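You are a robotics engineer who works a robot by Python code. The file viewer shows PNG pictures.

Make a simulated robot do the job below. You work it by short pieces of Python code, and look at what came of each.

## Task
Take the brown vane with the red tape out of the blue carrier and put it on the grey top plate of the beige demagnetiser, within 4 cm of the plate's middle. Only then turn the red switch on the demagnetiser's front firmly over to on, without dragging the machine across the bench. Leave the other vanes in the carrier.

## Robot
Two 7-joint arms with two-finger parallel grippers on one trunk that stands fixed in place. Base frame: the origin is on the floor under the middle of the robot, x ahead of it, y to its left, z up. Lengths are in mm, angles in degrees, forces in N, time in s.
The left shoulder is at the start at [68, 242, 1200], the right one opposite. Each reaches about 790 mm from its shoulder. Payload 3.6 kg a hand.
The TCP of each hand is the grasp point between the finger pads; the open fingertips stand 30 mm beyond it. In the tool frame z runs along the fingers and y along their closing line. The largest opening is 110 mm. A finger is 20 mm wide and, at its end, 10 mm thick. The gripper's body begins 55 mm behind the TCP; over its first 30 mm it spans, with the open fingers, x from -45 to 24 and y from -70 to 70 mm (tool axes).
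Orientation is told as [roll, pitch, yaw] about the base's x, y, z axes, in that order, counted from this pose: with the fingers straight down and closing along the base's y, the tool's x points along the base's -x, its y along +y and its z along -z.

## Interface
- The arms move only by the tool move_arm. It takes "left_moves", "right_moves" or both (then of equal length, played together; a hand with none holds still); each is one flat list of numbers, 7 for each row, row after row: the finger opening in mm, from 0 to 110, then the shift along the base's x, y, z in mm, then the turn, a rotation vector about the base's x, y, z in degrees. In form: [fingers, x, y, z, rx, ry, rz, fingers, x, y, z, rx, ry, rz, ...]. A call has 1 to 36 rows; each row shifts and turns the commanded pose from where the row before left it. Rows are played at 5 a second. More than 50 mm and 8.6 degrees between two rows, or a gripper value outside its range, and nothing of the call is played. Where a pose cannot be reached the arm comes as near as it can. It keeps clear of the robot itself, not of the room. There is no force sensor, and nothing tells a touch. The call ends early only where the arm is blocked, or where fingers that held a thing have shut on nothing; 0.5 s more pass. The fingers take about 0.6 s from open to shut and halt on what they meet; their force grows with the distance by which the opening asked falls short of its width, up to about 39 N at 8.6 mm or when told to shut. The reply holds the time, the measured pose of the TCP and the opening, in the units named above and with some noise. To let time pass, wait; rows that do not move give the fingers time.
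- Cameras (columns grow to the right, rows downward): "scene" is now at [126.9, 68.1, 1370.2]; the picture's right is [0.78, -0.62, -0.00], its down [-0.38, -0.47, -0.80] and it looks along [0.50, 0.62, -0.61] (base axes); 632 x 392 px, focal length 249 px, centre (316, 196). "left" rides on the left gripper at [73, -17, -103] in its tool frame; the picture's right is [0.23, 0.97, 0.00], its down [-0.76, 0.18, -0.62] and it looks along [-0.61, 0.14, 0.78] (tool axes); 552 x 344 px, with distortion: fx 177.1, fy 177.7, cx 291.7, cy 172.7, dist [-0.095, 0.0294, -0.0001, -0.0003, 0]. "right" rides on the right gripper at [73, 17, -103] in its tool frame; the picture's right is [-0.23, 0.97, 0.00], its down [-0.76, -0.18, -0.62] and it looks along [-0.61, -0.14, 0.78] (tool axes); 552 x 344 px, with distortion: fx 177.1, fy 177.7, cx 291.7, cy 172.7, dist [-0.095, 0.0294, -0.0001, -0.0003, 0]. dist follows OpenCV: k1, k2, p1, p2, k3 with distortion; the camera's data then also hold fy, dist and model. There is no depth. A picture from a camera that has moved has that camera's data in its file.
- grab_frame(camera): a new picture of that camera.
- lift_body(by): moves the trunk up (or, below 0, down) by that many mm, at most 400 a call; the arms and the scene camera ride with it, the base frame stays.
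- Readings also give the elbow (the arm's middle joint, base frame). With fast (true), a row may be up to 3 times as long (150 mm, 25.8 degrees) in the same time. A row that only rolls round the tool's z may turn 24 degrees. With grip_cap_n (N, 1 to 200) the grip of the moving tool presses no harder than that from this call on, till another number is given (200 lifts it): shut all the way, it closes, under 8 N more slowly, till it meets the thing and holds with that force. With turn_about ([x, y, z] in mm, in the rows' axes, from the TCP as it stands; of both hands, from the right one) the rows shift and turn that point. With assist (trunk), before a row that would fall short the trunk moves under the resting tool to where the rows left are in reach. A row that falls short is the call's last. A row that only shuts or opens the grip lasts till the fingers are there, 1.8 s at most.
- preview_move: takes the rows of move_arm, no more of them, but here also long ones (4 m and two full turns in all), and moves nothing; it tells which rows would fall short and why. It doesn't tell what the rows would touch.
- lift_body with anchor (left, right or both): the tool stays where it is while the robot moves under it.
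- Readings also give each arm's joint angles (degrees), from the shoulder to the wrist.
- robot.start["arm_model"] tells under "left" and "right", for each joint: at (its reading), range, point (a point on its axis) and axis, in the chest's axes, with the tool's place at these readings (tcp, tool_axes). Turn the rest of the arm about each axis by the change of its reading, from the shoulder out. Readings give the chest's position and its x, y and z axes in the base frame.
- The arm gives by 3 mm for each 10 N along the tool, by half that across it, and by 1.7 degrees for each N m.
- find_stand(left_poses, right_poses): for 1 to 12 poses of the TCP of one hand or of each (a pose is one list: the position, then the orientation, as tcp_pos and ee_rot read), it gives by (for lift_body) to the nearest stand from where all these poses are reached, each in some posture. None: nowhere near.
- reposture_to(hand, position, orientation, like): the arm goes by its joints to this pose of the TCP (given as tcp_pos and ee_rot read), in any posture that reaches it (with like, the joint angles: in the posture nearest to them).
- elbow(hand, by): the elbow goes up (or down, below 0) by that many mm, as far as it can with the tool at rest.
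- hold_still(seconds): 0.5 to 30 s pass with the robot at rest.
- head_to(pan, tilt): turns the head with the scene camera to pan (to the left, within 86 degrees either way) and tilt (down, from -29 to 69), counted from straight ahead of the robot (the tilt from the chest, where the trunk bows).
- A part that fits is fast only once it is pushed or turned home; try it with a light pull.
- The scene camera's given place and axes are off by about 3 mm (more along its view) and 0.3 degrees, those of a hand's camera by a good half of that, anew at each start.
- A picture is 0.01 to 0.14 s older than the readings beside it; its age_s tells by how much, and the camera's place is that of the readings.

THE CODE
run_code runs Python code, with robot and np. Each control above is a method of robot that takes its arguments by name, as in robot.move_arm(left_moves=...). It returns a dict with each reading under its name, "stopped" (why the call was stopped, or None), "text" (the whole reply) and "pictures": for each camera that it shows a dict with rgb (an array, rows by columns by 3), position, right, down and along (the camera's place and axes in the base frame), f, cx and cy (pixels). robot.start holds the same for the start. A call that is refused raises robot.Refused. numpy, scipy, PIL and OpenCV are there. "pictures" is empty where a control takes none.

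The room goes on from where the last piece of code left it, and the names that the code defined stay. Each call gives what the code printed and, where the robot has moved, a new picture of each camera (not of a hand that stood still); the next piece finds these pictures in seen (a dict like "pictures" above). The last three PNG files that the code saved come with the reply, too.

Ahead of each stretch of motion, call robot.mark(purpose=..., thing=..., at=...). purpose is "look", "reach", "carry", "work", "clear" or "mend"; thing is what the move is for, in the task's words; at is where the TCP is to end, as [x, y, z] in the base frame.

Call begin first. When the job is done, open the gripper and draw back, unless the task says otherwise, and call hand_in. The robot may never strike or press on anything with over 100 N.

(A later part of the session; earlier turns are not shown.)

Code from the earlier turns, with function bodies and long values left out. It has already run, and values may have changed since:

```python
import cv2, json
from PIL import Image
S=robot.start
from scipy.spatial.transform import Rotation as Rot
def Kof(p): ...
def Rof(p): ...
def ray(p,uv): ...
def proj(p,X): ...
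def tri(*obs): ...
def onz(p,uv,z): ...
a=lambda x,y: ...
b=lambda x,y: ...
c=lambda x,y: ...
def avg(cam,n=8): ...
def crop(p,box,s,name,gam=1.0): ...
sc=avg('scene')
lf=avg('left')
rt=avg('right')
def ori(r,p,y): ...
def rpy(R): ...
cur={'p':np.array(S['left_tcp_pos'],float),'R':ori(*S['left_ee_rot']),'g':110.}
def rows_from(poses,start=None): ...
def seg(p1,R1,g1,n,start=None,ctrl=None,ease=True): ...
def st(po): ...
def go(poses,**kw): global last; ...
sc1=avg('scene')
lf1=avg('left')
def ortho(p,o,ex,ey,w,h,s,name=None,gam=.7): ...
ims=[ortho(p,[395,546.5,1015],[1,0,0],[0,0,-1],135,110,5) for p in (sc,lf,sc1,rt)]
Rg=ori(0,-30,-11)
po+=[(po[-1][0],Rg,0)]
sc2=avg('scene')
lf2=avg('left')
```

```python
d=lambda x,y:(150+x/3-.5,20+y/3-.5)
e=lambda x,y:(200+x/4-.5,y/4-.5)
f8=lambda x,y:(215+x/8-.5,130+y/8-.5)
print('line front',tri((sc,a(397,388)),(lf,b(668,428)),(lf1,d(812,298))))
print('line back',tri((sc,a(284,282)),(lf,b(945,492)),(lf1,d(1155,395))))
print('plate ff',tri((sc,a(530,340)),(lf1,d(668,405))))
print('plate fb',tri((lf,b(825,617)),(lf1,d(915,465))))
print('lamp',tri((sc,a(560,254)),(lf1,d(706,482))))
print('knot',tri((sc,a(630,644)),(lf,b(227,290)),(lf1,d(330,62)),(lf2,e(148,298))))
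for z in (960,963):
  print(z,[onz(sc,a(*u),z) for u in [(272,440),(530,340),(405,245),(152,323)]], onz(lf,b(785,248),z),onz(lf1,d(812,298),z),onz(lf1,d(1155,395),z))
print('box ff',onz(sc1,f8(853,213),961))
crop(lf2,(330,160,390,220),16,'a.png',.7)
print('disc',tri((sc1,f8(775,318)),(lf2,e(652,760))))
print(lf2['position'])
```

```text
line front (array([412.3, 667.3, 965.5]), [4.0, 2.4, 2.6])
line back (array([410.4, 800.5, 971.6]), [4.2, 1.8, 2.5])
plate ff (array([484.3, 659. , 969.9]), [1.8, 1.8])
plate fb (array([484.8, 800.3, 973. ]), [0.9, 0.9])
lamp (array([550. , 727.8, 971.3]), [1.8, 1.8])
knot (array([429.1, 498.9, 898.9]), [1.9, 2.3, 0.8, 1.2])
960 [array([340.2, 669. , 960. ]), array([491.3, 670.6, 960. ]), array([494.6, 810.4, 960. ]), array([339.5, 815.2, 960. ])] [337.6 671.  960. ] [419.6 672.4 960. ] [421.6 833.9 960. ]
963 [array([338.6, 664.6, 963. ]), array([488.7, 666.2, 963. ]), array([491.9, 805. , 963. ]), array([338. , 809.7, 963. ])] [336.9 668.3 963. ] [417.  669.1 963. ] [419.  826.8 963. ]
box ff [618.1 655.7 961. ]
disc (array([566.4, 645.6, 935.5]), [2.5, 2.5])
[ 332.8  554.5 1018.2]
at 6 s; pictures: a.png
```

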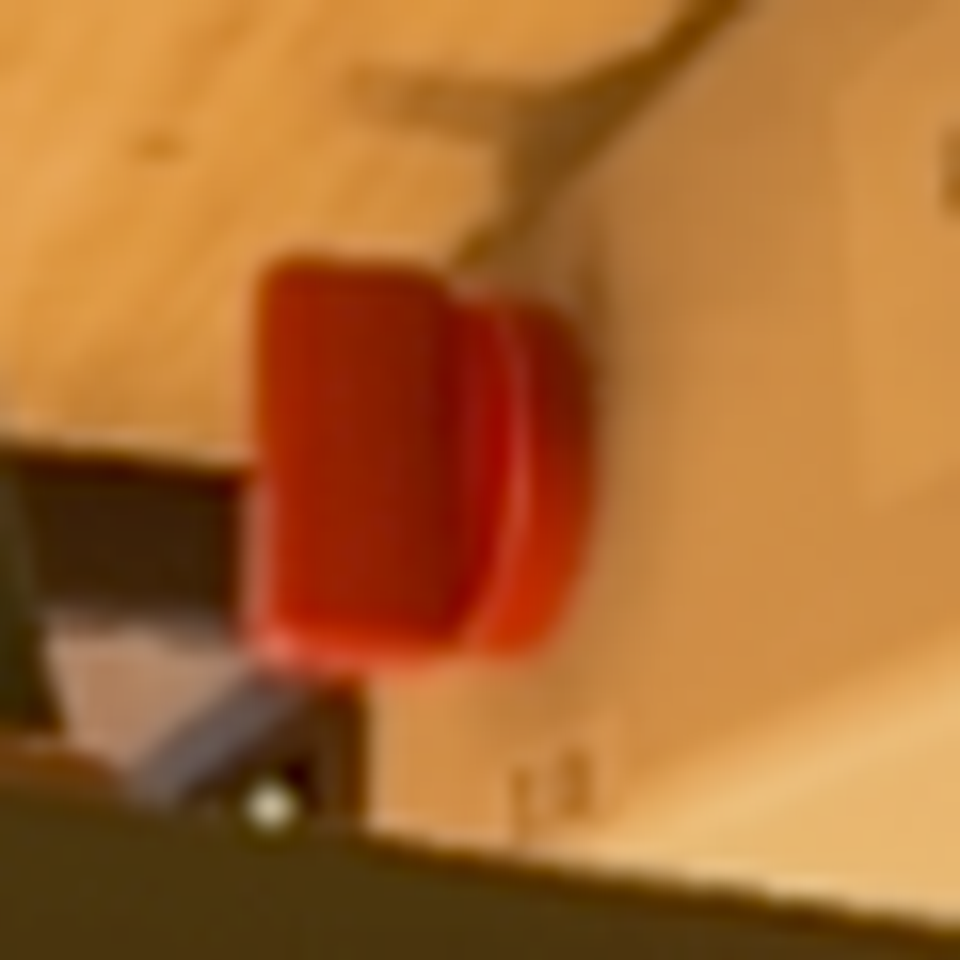

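```python
robot.mark(purpose="carry",thing="brown vane with the red tape",at=[410,700,995])
po=seg([451,548,1034],Rg,0,5,start=dict(cur,g=0))
r=go(po)
sc3=avg('scene');lf3=avg('left')
crop(sc3,(215,130,365,235),8,'a.png',.8)
crop(lf3,(200,0,552,220),4,'b.png',.7)
```

```text
None cmd [ 451.  548. 1034.] [  0. -30. -11.] meas [450.8, 548.7, 1035.0] [0.4, -29.7, -11.0] 6.4 [46.0, 97.9, -44.5, 99.0, 116.6, -62.8, 7.7] [69.3, 553.5, 1231.6] [48.8, 1.7, 1202.5]
at 7 s; pictures: scene, left, a.png, b.png
```

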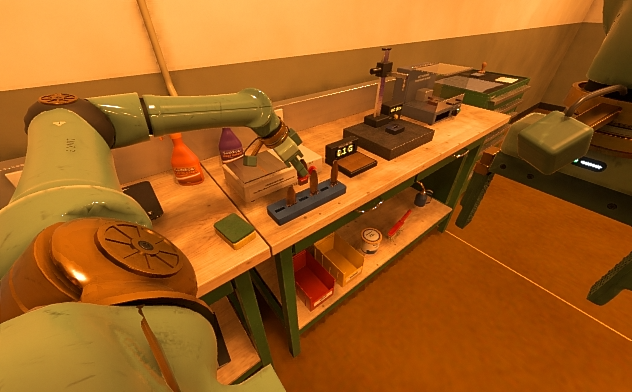

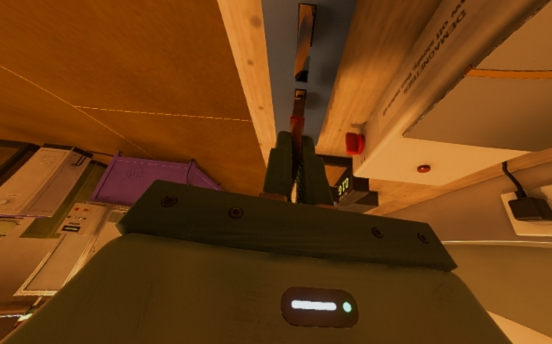

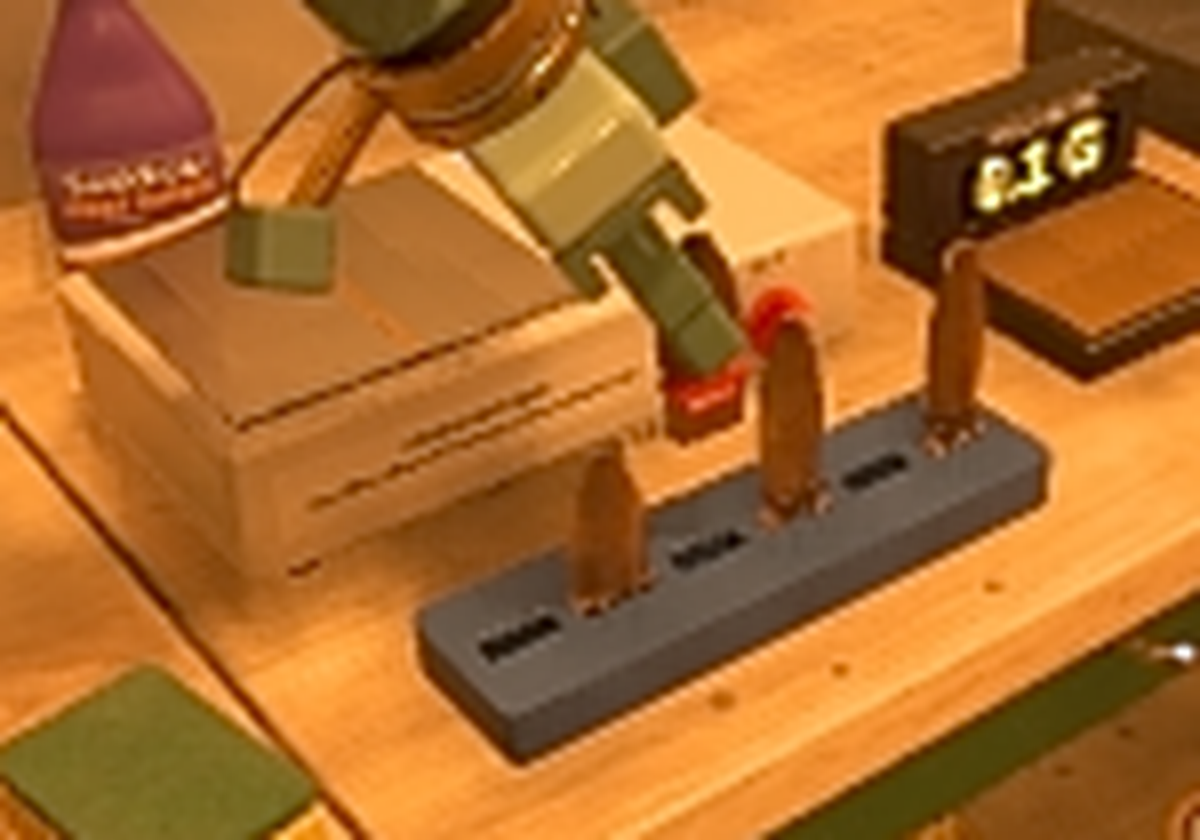

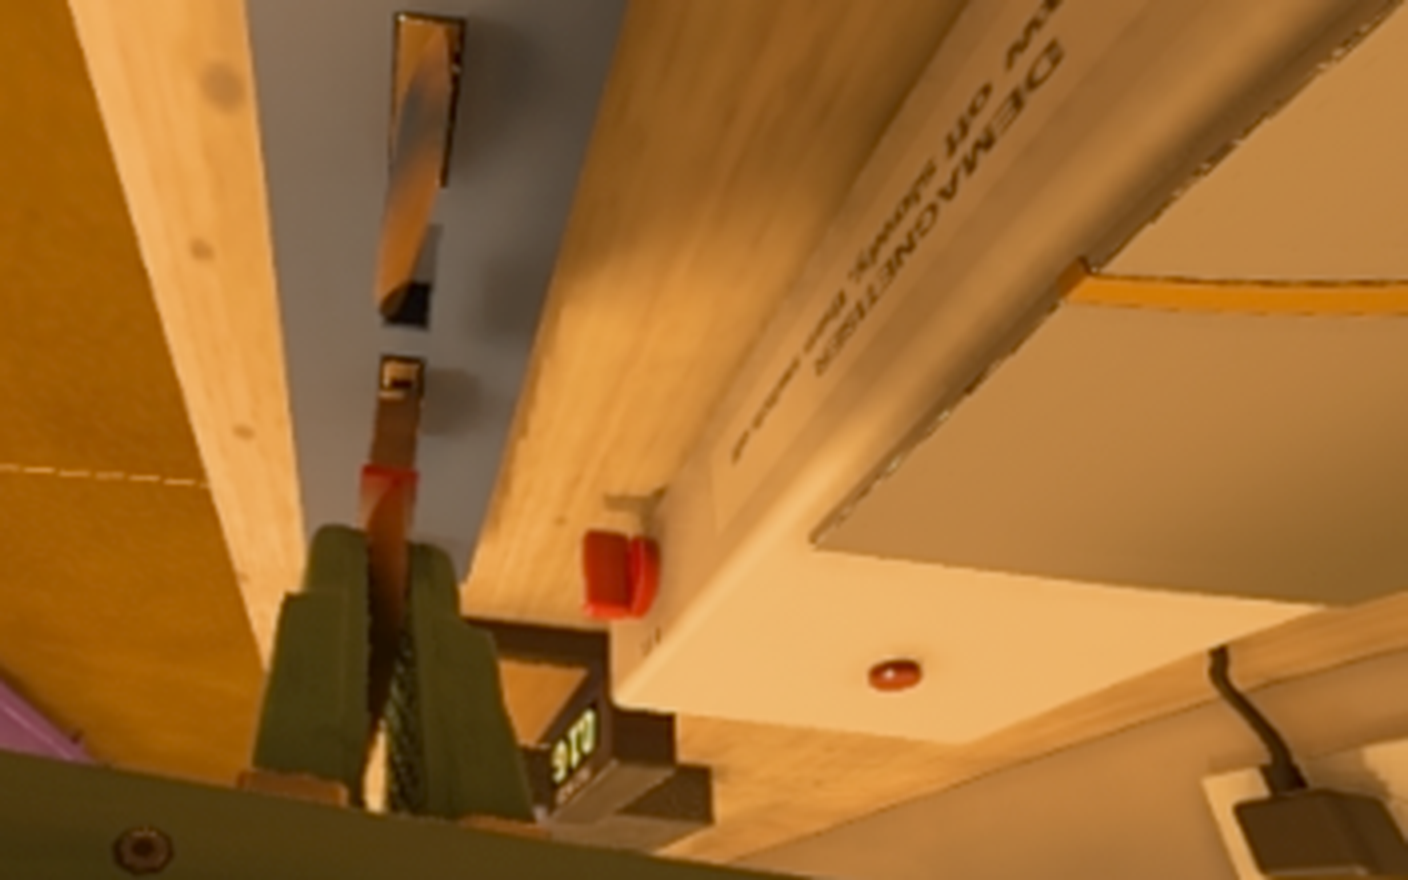

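```python
from scipy.optimize import least_squares
cams={'sc':sc,'sc1':sc1,'lf':lf,'lf1':lf1,'lf2':lf2,'lf3':lf3,'rt':rt}
obs={
'linef':[('sc',a(397,388)),('lf',b(672,428)),('lf1',d(820,300)),('lf3',e(1082,288))],
'lineb':[('sc',a(284,282)),('lf',b(945,492)),('lf1',d(1155,395))],
'pff':[('sc',a(530,340)),('lf1',d(672,406)),('lf3',e(816,546))],
'pfb':[('sc1',f8(415,163)),('lf',b(825,617)),('lf1',d(915,465)),('lf3',e(1335,606))],
'pnf':[('sc',a(272,438)),('lf',b(787,250))],
'lamp':[('sc',a(560,254)),('lf1',d(706,482)),('lf3',e(895,675))],
'knot':[('sc',a(630,644)),('lf',b(227,290)),('lf1',d(330,62)),('lf2',e(148,298)),('lf3',e(226,86)),('rt',c(405,211))],
'knot2':[('sc',a(720,621)),('lf',b(165,368)),('lf1',d(292,156)),('lf2',e(143,443)),('lf3',e(202,250)),('rt',c(290,357))],
'knot3':[('sc',a(835,557)),('lf',b(117,500)),('lf1',d(298,276)),('lf2',e(208,595)),('lf3',e(244,432)),('rt',c(213,536))],
'knot4':[('lf1',d(509,358)),('lf2',e(558,676)),('lf3',e(561,520))],
'boxff':[('sc1',f8(853,213)),('lf',b(397,735)),('lf3',e(615,702))],
'boxfb':[('sc',a(570,188)),('lf1',d(742,522)),('lf3',e(962,742))],
'slot1a':[('lf1',d(455,59)),('lf2',e(349,273)),('lf3',e(394,12))],
'slot1b':[('lf1',d(498,71)),('lf2',e(442,283)),('lf3',e(466,18))],
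'barBF':[('lf2',e(585,705)),('lf3',e(584,531)),('lf',(300+51.7-.5,120+70.3-.5))],
'barTF':[('lf2',e(582,801)),('lf3',e(586,607))],
}
def adj(p,x):
    q=dict(p);Rm=Rof(p);q['position']=np.array(p['position'])+Rm.T@x[:3]
    Rn=Rot.from_rotvec(x[3:6],degrees=True).as_matrix()@Rm
    q['right'],q['down'],q['along']=Rn;return q
def BA():
    names=list(obs);cn=list(cams);grp={'s':0,'l':1,'r':2}
    X0=np.array([tri(*[(cams[c_],u) for c_,u in obs[n]])[0] for n in names])
    def unpack(x):
        m=x[:18].reshape(3,6);ind=x[18:18+6*len(cn)].reshape(-1,6)
        return m,ind,x[18+6*len(cn):].reshape(-1,3),{k:adj(cams[k],m[grp[k[0]]]+ind[i]) for i,k in enumerate(cn)}
    def res(x):
        m,ind,X,C=unpack(x)
        r=[(proj(C[c_],X[i])[0]-u)/.6 for i,n in enumerate(names) for c_,u in obs[n]]
        return np.concatenate(r+[(m/np.array([[3,3,5,.3,.3,.3],[2,2,3,.25,.25,.25],[2,2,3,.25,.25,.25]])).ravel(),(ind/np.array([.5,.5,.5,.1,.1,.1])).ravel()])
    s=least_squares(res,np.concatenate([np.zeros(18+6*len(cn)),X0.ravel()]),loss='soft_l1')
    m,ind,X,C=unpack(s.x);print(np.round(m,2).tolist(),s.cost)
    for n,x in zip(names,X): print(n,x)
    return m,dict(zip(names,X)),C
M,X,C=BA()
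im=ortho(adj(sc3,M[0]),[420,546.5,1070],[1,0,0],[0,0,-1],80,120,8)
for x in range(420,500,10): im[:8 if x%50 else 20,(x-420)*8]=255
for z in range(960,1071,10): im[(1070-z)*8,:8 if z%50 else 20]=255
Image.fromarray(im).save('a.png')
```

```text
[[0.81, -0.93, -0.54, -0.1, -0.06, -0.19], [-1.54, -0.57, 3.29, 0.12, 0.12, -0.01], [0.33, 0.19, -2.39, -0.03, -0.13, -0.05]] 19.908545966333207
linef [412.  658.6 972.7]
lineb [409.5 788.1 978.1]
pff [487.  658.  972.7]
pfb [484.  789.4 976.7]
pnf [336.8 653.8 975. ]
lamp [552.4 725.7 973.5]
knot [430.8 497.6 900. ]
knot2 [473.4 483.7 900.3]
knot3 [548.4 484.9 900.6]
knot4 [581.8 614.3 902. ]
boxff [610.9 644.5 969.2]
boxfb [610.5 798.9 971.1]
slot1a [405.2 539.3 923.2]
slot1b [404.8 552.8 924.1]
barBF [565.9 619.6 919.3]
barTF [560.4 617.5 955.6]
at 7 s; pictures: a.png
```

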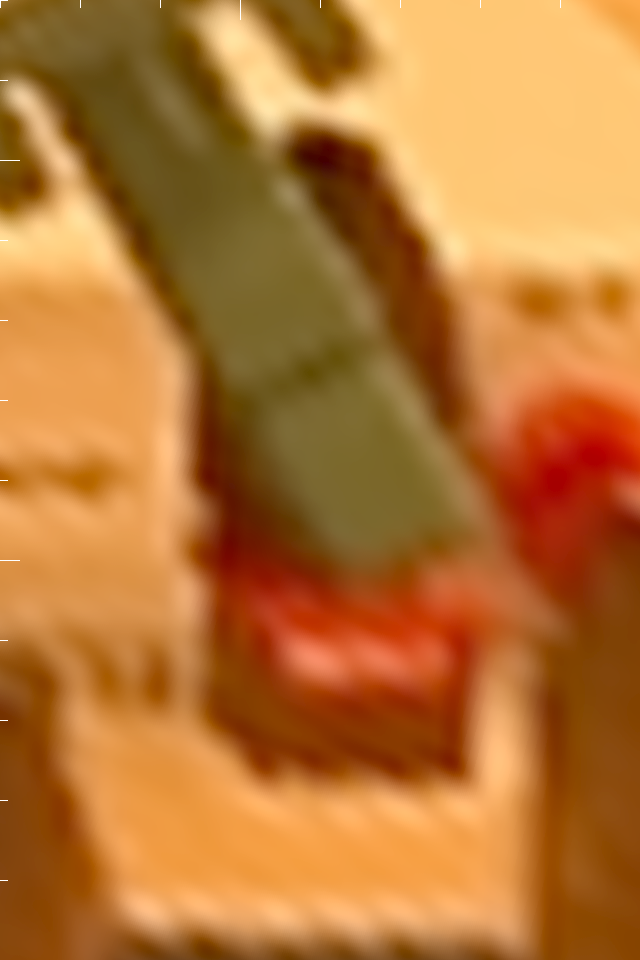

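```python
import itertools
pg=np.array([451,548,1034.])
def boxpts(xs,ys,zs,step=5):
    g=[np.linspace(l,h,max(2,int((h-l)/step)+1)) for l,h in (xs,ys,zs)]
    P=np.array(np.meshgrid(*g)).reshape(3,-1).T
    m=np.zeros(len(P),bool)
    for i,(l,h) in enumerate((xs,ys,zs)): m|=np.isclose(P[:,i],l)|np.isclose(P[:,i],h)
    return P[m]
vane_t=Rg.inv().apply(np.vstack([boxpts((448,476),(541,551),(977,997)),boxpts((450,474),(543,549),(997,1054))])-pg)
vmid_t=Rg.inv().apply(np.array([462,546,1010.])-pg)
def hand_parts(g):
    return {'f+':boxpts((-10,10),(g/2,g/2+10),(8,30),2),'f-':boxpts((-10,10),(-g/2-10,-g/2),(8,30),2),
    'F+':boxpts((-11,11),(g/2,g/2+16),(-55,8)),'F-':boxpts((-11,11),(-g/2-16,-g/2),(-55,8)),
    'body':boxpts((-45,24),(-70,70),(-85,-55)),'body2':boxpts((-45,38),(-68,68),(-120,-85)),'wrist':boxpts((-45,45),(-45,45),(-220,-120),8),'cam':boxpts((52,100),(-42,8),(-135,-90))}
OB={'bench':((0,1400),(470,1000),(860,900)),'box':((326,612),(644,805),(900,970)),'plate':((336,488),(656,796),(969,973)),'carrier':((352,612),(510,583),(900,924)),
'v1':((405,437),(539,553),(924,984)),'v3':((487,519),(539,553),(924,1010)),'v5':((569,601),(539,553),(924,1010))}
def sd(P,B):
    lo=np.array([x[0] for x in B]);hi=np.array([x[1] for x in B]);q=np.maximum(lo-P,P-hi)
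    return (np.linalg.norm(np.maximum(q,0),axis=1)+np.minimum(q.max(1),0)).min()
def clear(p,R,g,vane=False,n=4):
    H=hand_parts(g)
    if vane:H['vane']=vane_t
    out=[]
    for k,v in H.items():
        W=R.apply(v)+p
        out+=[(round(float(sd(W,B)),1),k,o) for o,B in OB.items()]
    return sorted(out)[:n]
Rp=Rot.from_euler('y',-22,degrees=True)*ori(0,51,-90)
pp=np.array([421,726,0.])-Rp.apply(vmid_t);pp[2]=973-Rp.apply(vane_t)[:,2].min()
print(pp,rpy(Rp),clear(pp,Rp,7,True,8))
po=seg(pp+[0,0,18],Rp,0,19,ctrl=[[450,556,1100],pp+[0,-10,90]])
for q in po: print(q[0],clear(q[0],q[1],7,True,2))
rw=np.array(rows_from(po)).reshape(-1,7);print(np.linalg.norm(rw[:,4:],axis=1).max())
print(robot.preview_move(left_moves=rows_from(po+[(pp,Rp,0)]))['text'])
print('bottle',tri((sc,a(145,58)),(lf,(527,206))), onz(sc,a(195,330),900))
```

```text
[ 415.3  704.  1005.8] [ 32.7  46.1 -65.2] [(0.0, 'vane', 'plate'), (3.0, 'f-', 'plate'), (3.0, 'vane', 'box'), (6.0, 'f-', 'box'), (9.4, 'f+', 'plate'), (12.4, 'f+', 'box'), (12.9, 'F-', 'plate'), (14.4, 'body', 'box')]
[ 450.9  548.9 1039. ] [(9.7, 'vane', 'v1'), (11.7, 'vane', 'v3')]
[ 450.5  550.8 1045.2] [(8.9, 'vane', 'v1'), (13.1, 'vane', 'v3')]
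[ 449.7  554.4 1052.2] [(12.7, 'vane', 'v1'), (15.6, 'vane', 'v3')]
[ 448.4  559.9 1059.3] [(19.9, 'vane', 'v3'), (22.5, 'vane', 'v1')]
[ 446.6  567.6 1066.1] [(29.0, 'vane', 'v3'), (35.0, 'vane', 'v1')]
[ 444.3  577.5 1072. ] [(41.7, 'vane', 'v3'), (46.0, 'f-', 'v3')]
[ 441.4  589.5 1076.6] [(56.3, 'f-', 'v3'), (56.6, 'vane', 'v3')]
[ 438.1  603.1 1079.6] [(55.5, 'vane', 'box'), (58.5, 'vane', 'plate')]
[ 434.6  617.7 1080.8] [(52.6, 'vane', 'plate'), (53.4, 'vane', 'box')]
[ 431.   632.8 1080. ] [(51.4, 'vane', 'plate'), (54.4, 'vane', 'box')]
[ 427.5  647.5 1077.4] [(51.1, 'vane', 'plate'), (54.1, 'vane', 'box')]
[ 424.3  661.3 1072.9] [(49.3, 'vane', 'plate'), (52.3, 'vane', 'box')]
[ 421.5  673.4 1067. ] [(46.3, 'vane', 'plate'), (49.3, 'vane', 'box')]
[ 419.2  683.5 1059.9] [(42.1, 'vane', 'plate'), (45.1, 'vane', 'box')]
[ 417.5  691.4 1052. ] [(37.2, 'vane', 'plate'), (40.2, 'vane', 'box')]
[ 416.4  697.1 1043.9] [(31.9, 'vane', 'plate'), (34.9, 'vane', 'box')]
[ 415.7  700.9 1036.1] [(26.7, 'vane', 'plate'), (29.7, 'vane', 'box')]
[ 415.4  703.  1029.2] [(21.9, 'vane', 'plate'), (24.9, 'vane', 'box')]
[ 415.3  704.  1023.8] [(18.0, 'vane', 'plate'), (21.0, 'f-', 'plate')]
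6.714133321193015
every row is in reach
bottle (array([ 414.2,  960. , 1050. ]), [1.3, 1.3]) [388.2 899.3 900. ]
at 7 s; pictures: scene
```

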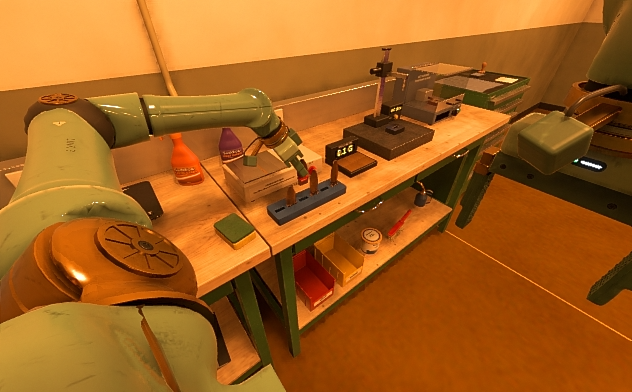

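```python
robot.mark(purpose="carry",thing="brown vane with the red tape",at=[float(v) for v in pp])
r=go(po)
sc4=avg('scene');lf4=avg('left')
crop(sc4,(200,110,365,235),7,'a.png',.8)
im=cv2.resize((255*(lf4['rgb']/255.)**.7).astype(np.uint8),None,fx=2.5,fy=2.5,interpolation=cv2.INTER_CUBIC)
for k in ('linef','lineb','pff','pfb','pnf','lamp','boxff','boxfb'):
    u=(proj(adj(lf4,M[1]),X[k])[0]+.5)*2.5
    cv2.circle(im,(int(u[0]),int(u[1])),3,(0,255,255),1)
Image.fromarray(im).save('b.png')
```

```text
None cmd [ 415.3  704.  1023.8] [ 32.7  46.1 -65.2] meas [413.5, 704.4, 1026.5] [32.5, 46.0, -65.5] 6.4 [36.6, 93.1, -43.0, 97.5, 59.7, -86.4, -32.2] [86.8, 550.9, 1208.6] [48.7, 1.7, 1202.6]
at 12 s; pictures: scene, left, a.png, b.png
```

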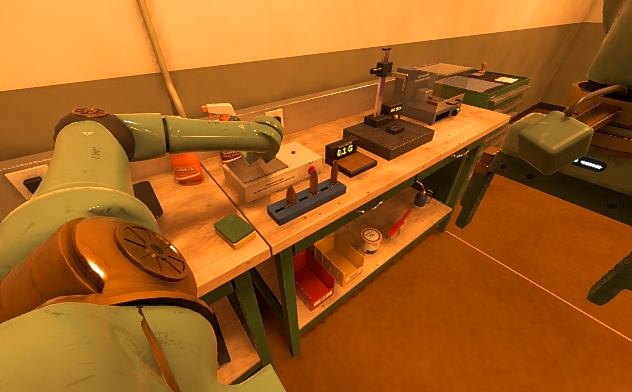

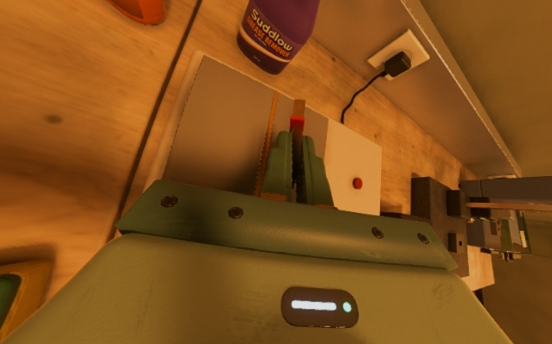

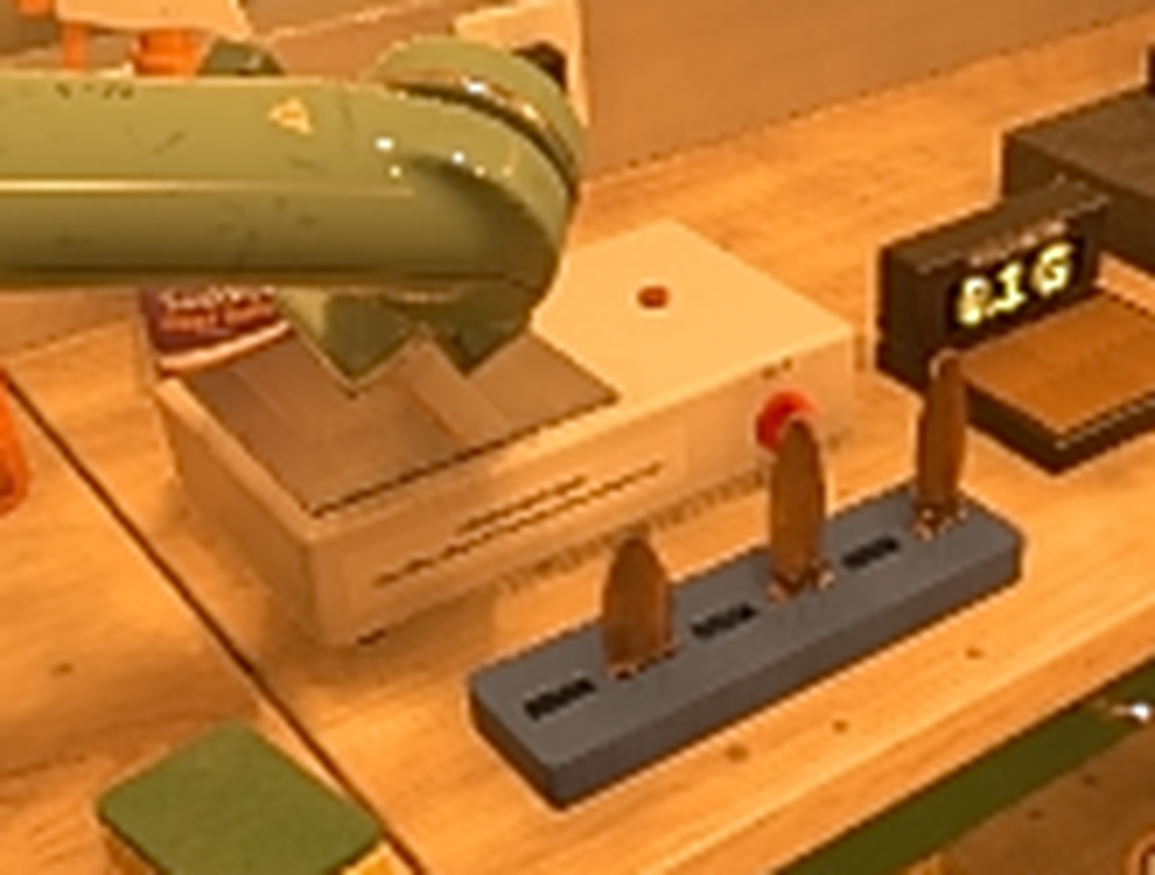

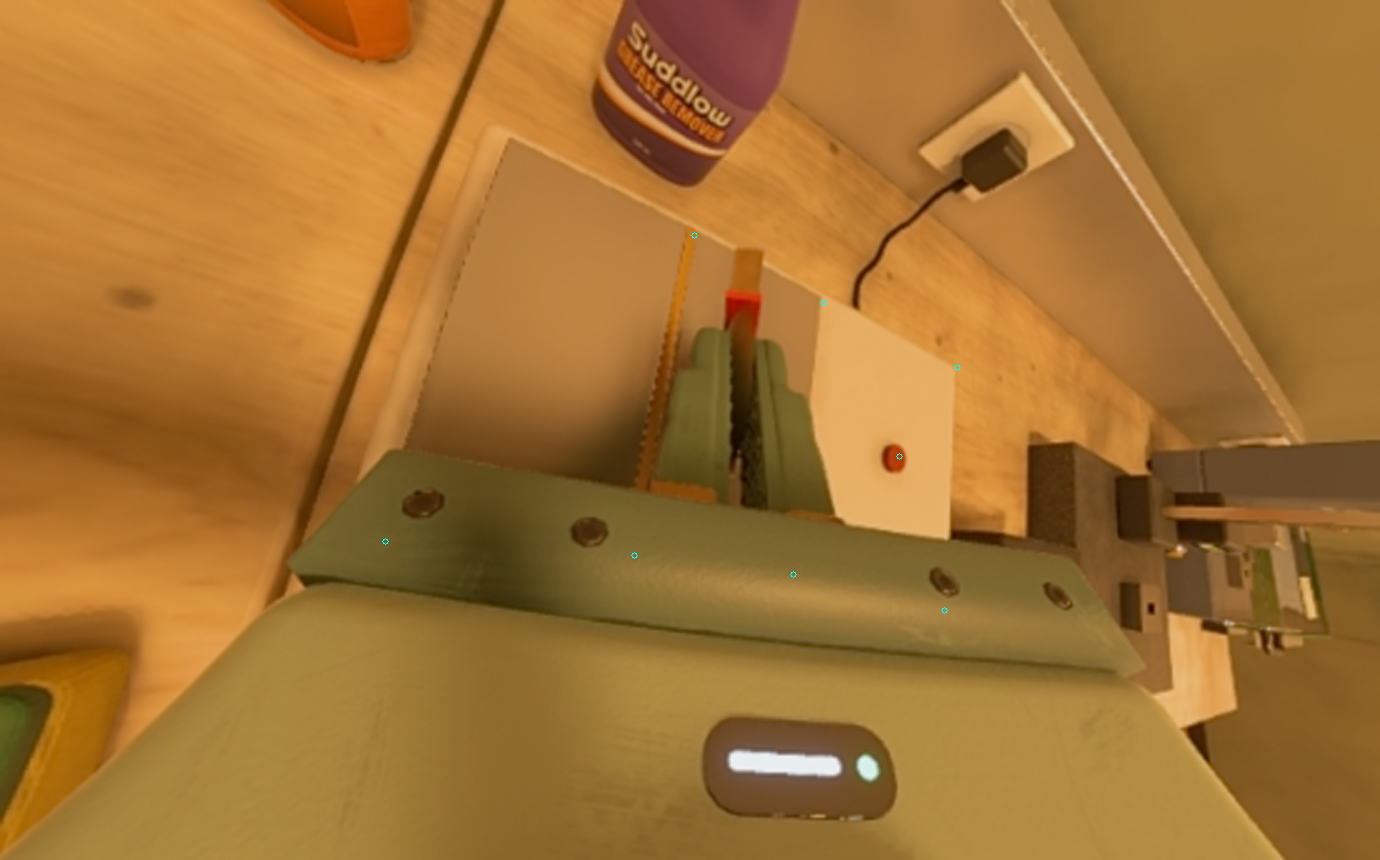

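```python
h=lambda x,y:(x/2.5-.5,y/2.5-.5)
cams['lf4']=lf4
obs['lineb'].append(('lf4',h(691,229)));obs['pfb'].append(('lf4',h(822,298)));obs['lamp'].append(('lf4',h(894,458)));obs['boxfb'].append(('lf4',h(955,368)))
obs['pnb']=[('lf4',h(511,137)),('sc',a(152,323))]
M,X,C=BA()
# TCP from the camera's place
off=np.array([73.4,-16.5,-104.3])
for p_,R_,c_ in ((lf,ori(0,0,0),S['left_tcp_pos']),(lf1,ori(0,-30,0),[425,546,1035]),(lf3,Rg,pg),(lf4,Rp,cur['p'])): print(p_['position']-R_.apply(off)-c_)
```

```text
[[0.47, -1.12, 0.21, -0.12, 0.0, -0.14], [-0.51, -0.61, 2.59, 0.15, 0.09, -0.0], [0.42, 0.11, -3.11, -0.05, -0.17, -0.05]] 21.27299529614153
linef [411.7 660.3 972.3]
lineb [409.5 791.9 977. ]
pff [486.  659.  973.1]
pfb [484.5 792.5 976. ]
pnf [336.4 656.2 974. ]
lamp [547.9 723.6 975.6]
knot [430.1 498.6 900.2]
knot2 [472.7 484.7 900.4]
knot3 [547.8 486.  900.8]
knot4 [581.3 615.5 902.1]
boxff [610.2 645.6 969.5]
boxfb [607.1 797.2 972.8]
slot1a [404.6 540.3 923.3]
slot1b [404.2 553.9 924.2]
barBF [565.3 620.7 919.5]
barTF [559.9 618.7 955.7]
pnb [336.  794.7 975. ]
[-0.6  0.9  0.6]
[-1.2  1.3 -0.4]
[ 0.9 -0.6  1.2]
[-1.4  1.   1.4]
at 12 s; pictures: none, as the robot has not moved
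```

```python
pd=pp+[0,0,-0.5]
r=go(seg(pd,Rp,0,4))
crop(r['pictures']['left'],(220,60,380,220),5,'a.png',.7)
robot.mark(purpose="clear",thing="brown vane with the red tape",at=[float(v) for v in pd+[0,0,10]])
po=[(pd+[0,0,(g-7)/2*.375],Rp,g) for g in (14,22,31,41,52,62)]
r=go(po)
lf5=avg('left')
crop(lf5,(160,30,420,230),4,'b.png',.7)
```

```text
None cmd [ 415.3  704.  1005.3] [ 32.7  46.1 -65.2] meas [413.5, 704.1, 1008.4] [32.9, 46.4, -65.0] 6.4 [35.3, 91.8, -44.1, 96.7, 56.8, -84.9, -30.4] [89.9, 551.8, 1203.1] [48.5, 1.3, 1202.6]
Traceback (most recent call last):
  File "code15", line 4, in <module>
    crop(r['pictures']['left'],(220,60,380,220),5,'a.png',.7)
         ~~~~~~~~~~~~~^^^^^^^^
KeyError: 'left'
at 13 s; pictures: scene, left
```

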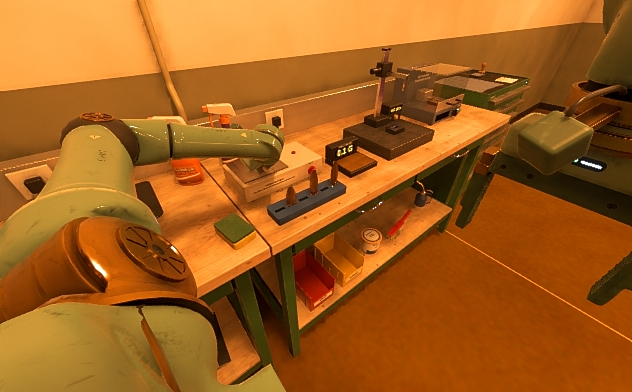

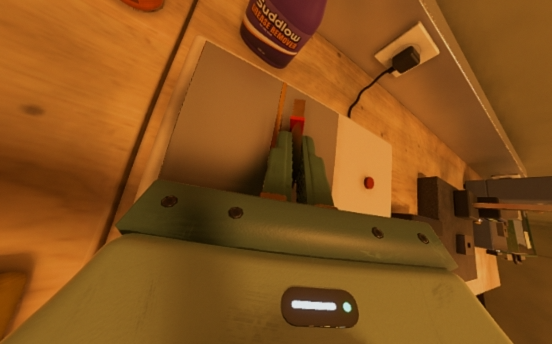

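```python
pd=pp+[0,0,-2.5]
r=go([(pd,Rp,0)])
robot.mark(purpose="clear",thing="brown vane with the red tape",at=[float(v) for v in pd+[0,0,10]])
po=[(pd+[0,0,(g-7)/2*.375],Rp,g) for g in (14,22,31,41,52,62)]
r=go(po)
lf5=avg('left')
crop(lf5,(160,30,420,230),4,'b.png',.7)
```

```text
None cmd [ 415.3  704.  1003.3] [ 32.7  46.1 -65.2] meas [413.5, 703.9, 1008.1] [33.1, 46.4, -64.9] 6.4 [35.2, 91.6, -44.2, 96.6, 56.4, -84.9, -30.2] [92.2, 551.9, 1198.6] [48.2, -1.0, 1203.2]
None cmd [ 415.3  704.  1013.6] [ 32.7  46.1 -65.2] meas [412.4, 705.5, 1014.6] [32.5, 46.0, -65.4] 62.2 [35.6, 92.7, -43.7, 97.1, 58.2, -84.9, -31.3] [87.7, 553.9, 1205.8] [47.4, -0.1, 1202.1]
at 15 s; pictures: scene, left, b.png
```

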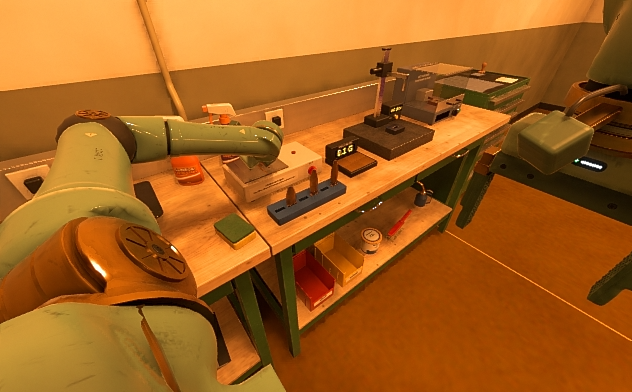

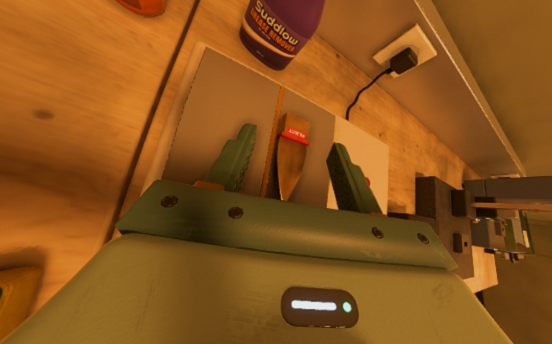

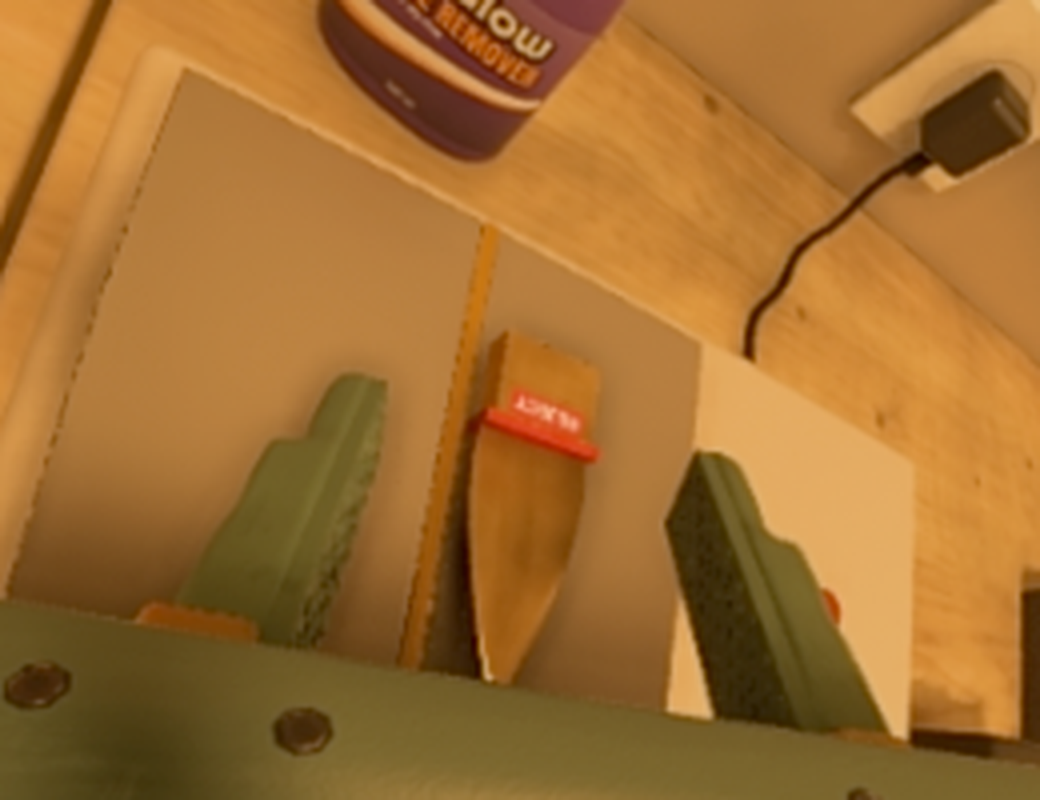

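```python
k=lambda x,y:(160+x/4-.5,30+y/4-.5)
L5=adj(lf5,M[1])
for n,u,z in (('root end',(553,347),984),('tape',(543,432),986),('tip',(503,682),979),('lineb',(490,226),974),('pnb',(184,67),974),('pfb',(700,343),974)): print(n,onz(L5,k(*u),z))
am=S['arm_model']['left'];Q0=np.array(am['at']);AP=np.array(am['point']);AX=np.array(am['axis']);RG=np.array(am['range'])
CA=np.array(S['chest axes']).T
def fk(q,dz=0):
    R=np.eye(3);t=np.zeros(3);pts=[]
    for i in range(7):
        pts.append(R@AP[i]+t)
        Ri=Rot.from_rotvec(AX[i]/np.linalg.norm(AX[i])*np.radians(q[i]-Q0[i])).as_matrix()
        t=t+R@(AP[i]-Ri@AP[i]);R=R@Ri
    cp=np.array([48.5,1,1202.6+dz])
    return cp+CA@(R@np.array(am['tcp'])+t),Rot.from_matrix(CA@R@np.array(am['tool_axes']).T),cp+np.array(pts)@CA.T
qn=np.array(last['left_joint angles']);p_,R_,J=fk(qn);print(p_,rpy(R_),J)
def ik(p,R,q,dz=0):
    def res(x):
        a_,b_,_=fk(x,dz);return np.concatenate([a_-p,3*(b_*R.inv()).as_rotvec(degrees=True),.02*(x-q)])
    s=least_squares(res,np.clip(q,RG[:,0]+1,RG[:,1]-1),bounds=(RG[:,0],RG[:,1]));return s.x,np.linalg.norm(s.fun[:6])
KC=np.array([567,628,937.])
for tilt in (10,20,30,40):
    for rot in (-30,0,20,45,60):
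        R=Rot.from_euler('y',rot,degrees=True)*ori(0,tilt,-90);p=KC-R.apply([0,0,22])
        print(tilt,rot,[(dz,round(ik(p,R,qn,dz)[1])) for dz in (0,-100,-200)],ik(p,R,qn,-100)[0],clear(p,R,9,n=2))
ims=[ortho(C[n],[562,665,975],[0,-1,0],[0,0,-1],65,75,6) for n in ('lf','lf2','lf3')]
Image.fromarray(np.hstack(ims)).save('a.png')
ims=[ortho(adj(sc4,M[0]),[530,645,975],[1,0,0],[0,0,-1],80,75,6)]+[ortho(C[n],[530,645,975],[1,0,0],[0,0,-1],80,75,6) for n in ('lf','lf2')]
Image.fromarray(np.hstack(ims)).save('b.png')
```

```text
root end [428.2 763.3 984. ]
tape [427.8 739.8 986. ]
tip [431.2 682.2 979. ]
lineb [410.1 795.1 974. ]
pnb [334.9 795.1 974. ]
pfb [484.9 794.4 974. ]
[ 412.4  705.2 1015.2] [ 32.5  46.  -65.4] [[  67.8  174.4 1200.1]
 [  67.8  242.5 1200.2]
 [  65.8  335.9 1204.1]
 [  89.   555.  1205.4]
 [ 180.   575.7 1180.3]
 [ 367.5  557.9 1126.4]
 [ 380.5  600.5 1094.2]]
10 -30 [(0, 0), (-100, 0), (-200, 0)] [ 62.   67.3 -31.9  69.2  89.3 -91.2 -68.7] [(4.8, 'f+', 'box'), (4.8, 'f-', 'box')]
10 0 [(0, 6), (-100, 5), (-200, 16)] [  97.7   38.4  -39.    11.5   67.9 -112.8  -85.1] [(4.8, 'f+', 'box'), (4.8, 'f-', 'box')]
10 20 [(0, 47), (-100, 45), (-200, 54)] [  97.1   35.1  -44.8   11.2   68.2 -122.2  -81.3] [(4.8, 'f+', 'box'), (4.8, 'f-', 'box')]
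10 45 [(0, 96), (-100, 92), (-200, 98)] [  94.7   31.4  -53.    11.2   70.7 -134.6  -79.8] [(4.8, 'f+', 'box'), (4.8, 'f-', 'box')]
10 60 [(0, 124), (-100, 117), (-200, 120)] [  92.2   29.2  -55.9   11.2   69.8 -142.6  -81. ] [(4.8, 'f+', 'box'), (4.8, 'f-', 'box')]
20 -30 [(0, 0), (-100, 0), (-200, 0)] [ 61.3  68.2 -35.9  76.4  78.9 -91.  -58.3] [(-5.6, 'body2', 'v3'), (-3.9, 'body', 'v3')]
20 0 [(0, 0), (-100, 0), (-200, 1)] [  87.3   44.1  -41.7   34.6   73.5 -121.6  -70.3] [(1.2, 'body', 'v3'), (1.2, 'body', 'v5')]
20 20 [(0, 33), (-100, 31), (-200, 39)] [  96.2   32.8  -48.    11.2   62.  -119.1  -82.5] [(-0.5, 'body', 'v5'), (3.9, 'f+', 'box')]
20 45 [(0, 81), (-100, 76), (-200, 80)] [  93.6   29.6  -56.1   11.2   64.  -130.3  -84.5] [(1.2, 'body', 'v5'), (3.9, 'f+', 'box')]
20 60 [(0, 108), (-100, 99), (-200, 100)] [  91.3   27.8  -62.    11.2   65.2 -136.9  -87.9] [(3.1, 'body', 'v5'), (3.9, 'f+', 'box')]
30 -30 [(0, 0), (-100, 0), (-200, 0)] [ 61.1  67.2 -39.3  81.1  68.7 -94.4 -48.3] [(-6.5, 'body', 'v3'), (-6.2, 'body', 'v5')]
30 0 [(0, 0), (-100, 0), (-200, 0)] [  81.7   47.1  -44.9   47.7   71.5 -123.6  -61.9] [(-6.5, 'body', 'v3'), (-6.5, 'body', 'v5')]
30 20 [(0, 21), (-100, 17), (-200, 23)] [  94.9   30.7  -51.5   11.3   56.2 -116.1  -82.6] [(-6.5, 'body', 'v5'), (-3.1, 'body2', 'v5')]
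30 45 [(0, 66), (-100, 59), (-200, 61)] [  91.7   27.6  -52.5   11.2   51.5 -126.4  -88.6] [(-6.5, 'body', 'v5'), (-1.0, 'body2', 'v5')]
30 60 [(0, 90), (-100, 80), (-200, 79)] [  90.    26.4  -64.    11.2   57.9 -131.7  -93.3] [(-6.5, 'body', 'v5'), (-1.5, 'body', 'bench')]
40 -30 [(0, 0), (-100, 0), (-200, 0)] [  61.1   64.7  -42.1   83.3   59.2 -100.   -39.5] [(-6.1, 'body', 'v3'), (-5.6, 'body2', 'v3')]
40 0 [(0, 0), (-100, 0), (-200, 0)] [  77.8   48.3  -47.6   55.6   65.9 -124.5  -56.2] [(-6.7, 'body', 'v3'), (-5.0, 'body', 'v5')]
40 20 [(0, 10), (-100, 4), (-200, 8)] [  93.1   28.8  -54.9   11.6   50.3 -113.6  -81.5] [(-6.1, 'body', 'v5'), (-5.6, 'body2', 'v5')]
40 45 [(0, 51), (-100, 42), (-200, 42)] [  90.3   26.3  -57.4   11.2   47.5 -122.3  -91. ] [(-5.0, 'body', 'v5'), (-4.1, 'body2', 'v5')]
40 60 [(0, 73), (-100, 60), (-200, 58)] [  88.6   25.2  -66.2   11.2   51.5 -126.8  -97.5] [(-8.6, 'body', 'bench'), (-5.0, 'body', 'v5')]
at 15 s; pictures: a.png, b.png
```

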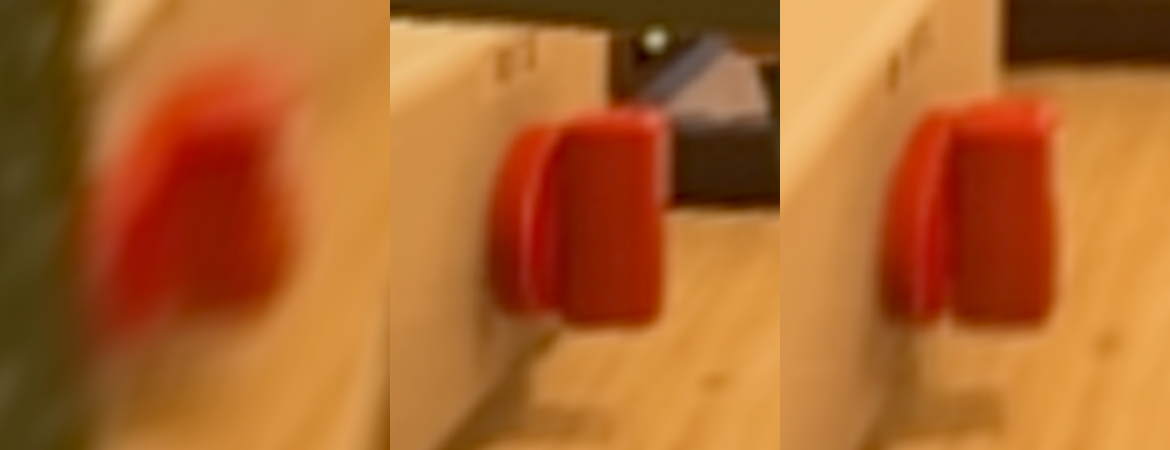

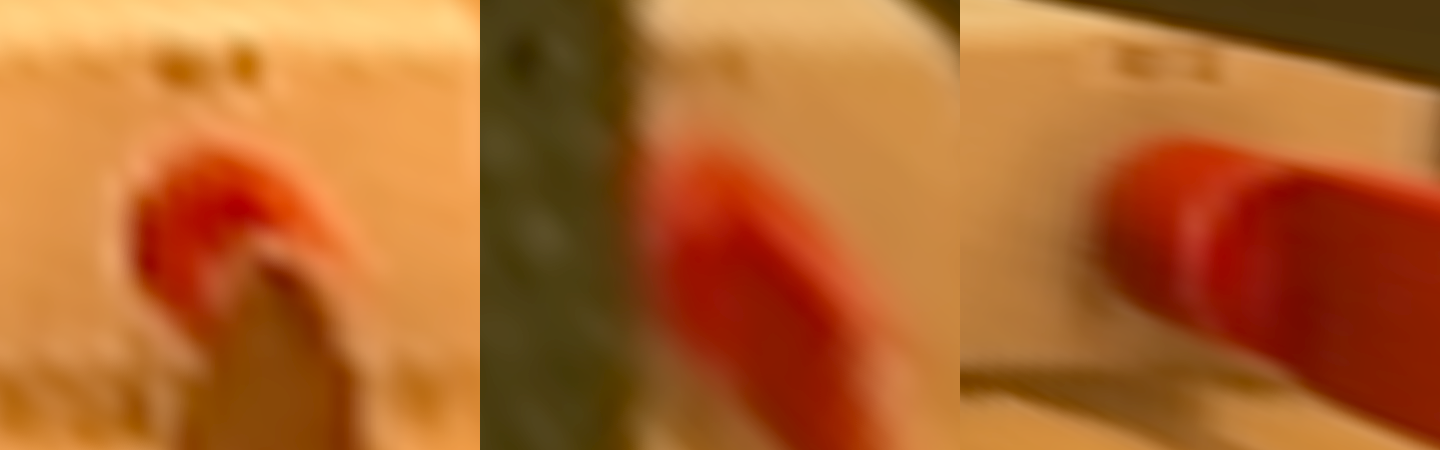

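```python
OB['placed']=((413,445),(680,765),(974,988))
KC=np.array([566,627,936.]);TH=4.5
Rs=Rot.from_euler('y',-18,degrees=True)*ori(0,12,-90);GS=46
edge_t=np.array([0,-GS/2,30.])
def contact(th,r=14,gap=0):
    t=np.radians(th);return KC+r*np.array([np.sin(t),0,np.cos(t)])+(TH+gap)*np.array([-np.cos(t),0,np.sin(t)])
def tcp_for(th,r=14,gap=0): return contact(th,r,gap)-Rs.apply(edge_t)
ph=tcp_for(0,14,8)+[-4,0,25]
po=seg(ph,Rs,GS,11,ctrl=[cur['p']+[0,-15,60],ph+[-15,0,75]])
for q in po: print(q[0],clear(*q,n=2))
arc=[(tcp_for(0,14,8),Rs,GS)]+[(tcp_for(t),Rs,GS) for t in range(0,91,15)]
for q in arc: print(q[0],clear(*q,n=5))
print(robot.preview_move(left_moves=rows_from(po+arc))['text'])
```

```text
[ 416.3  701.4 1022.3] [(8.9, 'f-', 'plate'), (11.9, 'f-', 'box')]
[ 421.   696.2 1033.7] [(13.0, 'f-', 'placed'), (20.0, 'f-', 'plate')]
[ 431.7  687.8 1045.6] [(18.1, 'f-', 'placed'), (31.4, 'f-', 'plate')]
[ 448.7  676.6 1055.4] [(26.0, 'f-', 'placed'), (40.2, 'F-', 'placed')]
[ 471.   663.5 1061.4] [(32.9, 'f-', 'placed'), (46.8, 'f-', 'plate')]
[ 495.6  650.2 1062.1] [(47.2, 'f-', 'placed'), (47.5, 'f-', 'plate')]
[ 519.   638.3 1057.1] [(45.7, 'f-', 'box'), (45.7, 'f-', 'plate')]
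[ 538.3  629.3 1047.2] [(38.6, 'f-', 'box'), (47.4, 'f-', 'plate')]
[ 551.7  623.7 1034.2] [(28.3, 'f-', 'box'), (43.5, 'body', 'v3')]
[ 559.2  621.3 1020.7] [(16.0, 'f-', 'box'), (32.2, 'body', 'v3')]
[ 562.3  620.8 1010. ] [(8.2, 'f-', 'box'), (22.4, 'f+', 'box')]
[566.3 620.8 985. ] [(7.2, 'f+', 'box'), (7.2, 'f-', 'box'), (10.8, 'F-', 'box'), (11.4, 'body', 'v3'), (20.0, 'F+', 'box')]
[574.3 620.8 985. ] [(7.2, 'f+', 'box'), (7.2, 'f-', 'box'), (10.8, 'F-', 'box'), (11.3, 'body', 'v3'), (20.0, 'F+', 'box')]
[578.1 620.8 985.7] [(7.2, 'f+', 'box'), (7.2, 'f-', 'box'), (10.8, 'F-', 'box'), (11.3, 'body', 'v3'), (20.6, 'F+', 'box')]
[581.9 620.8 985.4] [(7.2, 'f+', 'box'), (7.2, 'f-', 'box'), (10.8, 'F-', 'box'), (11.3, 'body', 'v3'), (20.3, 'F+', 'box')]
[585.5 620.8 984.1] [(7.2, 'f-', 'box'), (8.2, 'f+', 'box'), (10.8, 'F-', 'box'), (11.0, 'body', 'v3'), (19.3, 'F+', 'box')]
[588.7 620.8 981.9] [(7.2, 'f-', 'box'), (9.9, 'f+', 'box'), (10.4, 'body', 'v3'), (10.8, 'F-', 'box'), (16.9, 'body', 'v5')]
[591.2 620.8 979. ] [(7.2, 'f-', 'box'), (9.9, 'body', 'v3'), (10.8, 'F-', 'box'), (11.3, 'f+', 'box'), (14.8, 'body', 'v5')]
[592.8 620.8 975.5] [(7.2, 'f-', 'box'), (9.2, 'body', 'v3'), (10.8, 'F-', 'box'), (12.2, 'f+', 'box'), (13.2, 'body', 'v5')]
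every row is in reach
at 15 s; pictures: scene
```

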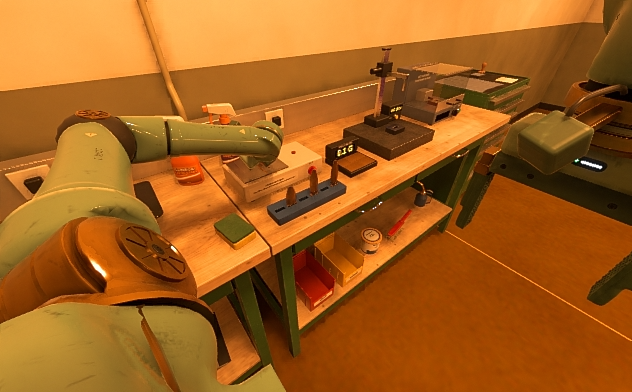

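```python
KC=np.array([566,625,936.])
Rs=Rot.from_euler('y',-18,degrees=True)*ori(0,10,-90)
ph=tcp_for(0,14,8)+[-4,0,25]
po=seg(ph,Rs,GS,12,ctrl=[cur['p']+[-8,-20,75],ph+[-15,-3,70]])
arc=[(tcp_for(0,14,8),Rs,GS)]+[(tcp_for(t),Rs,GS) for t in range(0,91,15)]
print(min(clear(*q,n=1) for q in po),[clear(*q,n=4) for q in arc[-1:]])
t=robot.preview_move(left_moves=rows_from(po+arc))['text'];print(t)
if 'every row' in t:
    robot.mark(purpose="reach",thing="red switch on the demagnetiser's front",at=[float(v) for v in tcp_for(0,14,8)])
    r=go(po)
    sc6=avg('scene');lf6=avg('left')
    crop(sc6,(215,130,365,235),8,'a.png',.8)
    crop(lf6,(200,70,380,210),6,'b.png',.7)
```

```text
[(9.8, 'f-', 'box')] [[(9.2, 'f-', 'box'), (10.6, 'body', 'v3'), (12.0, 'F-', 'box'), (13.5, 'f+', 'box')]]
every row is in reach
None cmd [ 562.2  619.8 1010.2] [ 18.3   9.5 -86.9] meas [559.1, 620.2, 1012.9] [18.4, 9.4, -86.8] 46.2 [66.4, 58.4, -32.2, 57.8, 86.1, -103.5, -69.6] [231.9, 500.0, 1128.6] [49.5, 0.3, 1201.1]
at 18 s; pictures: scene, left, a.png, b.png
```

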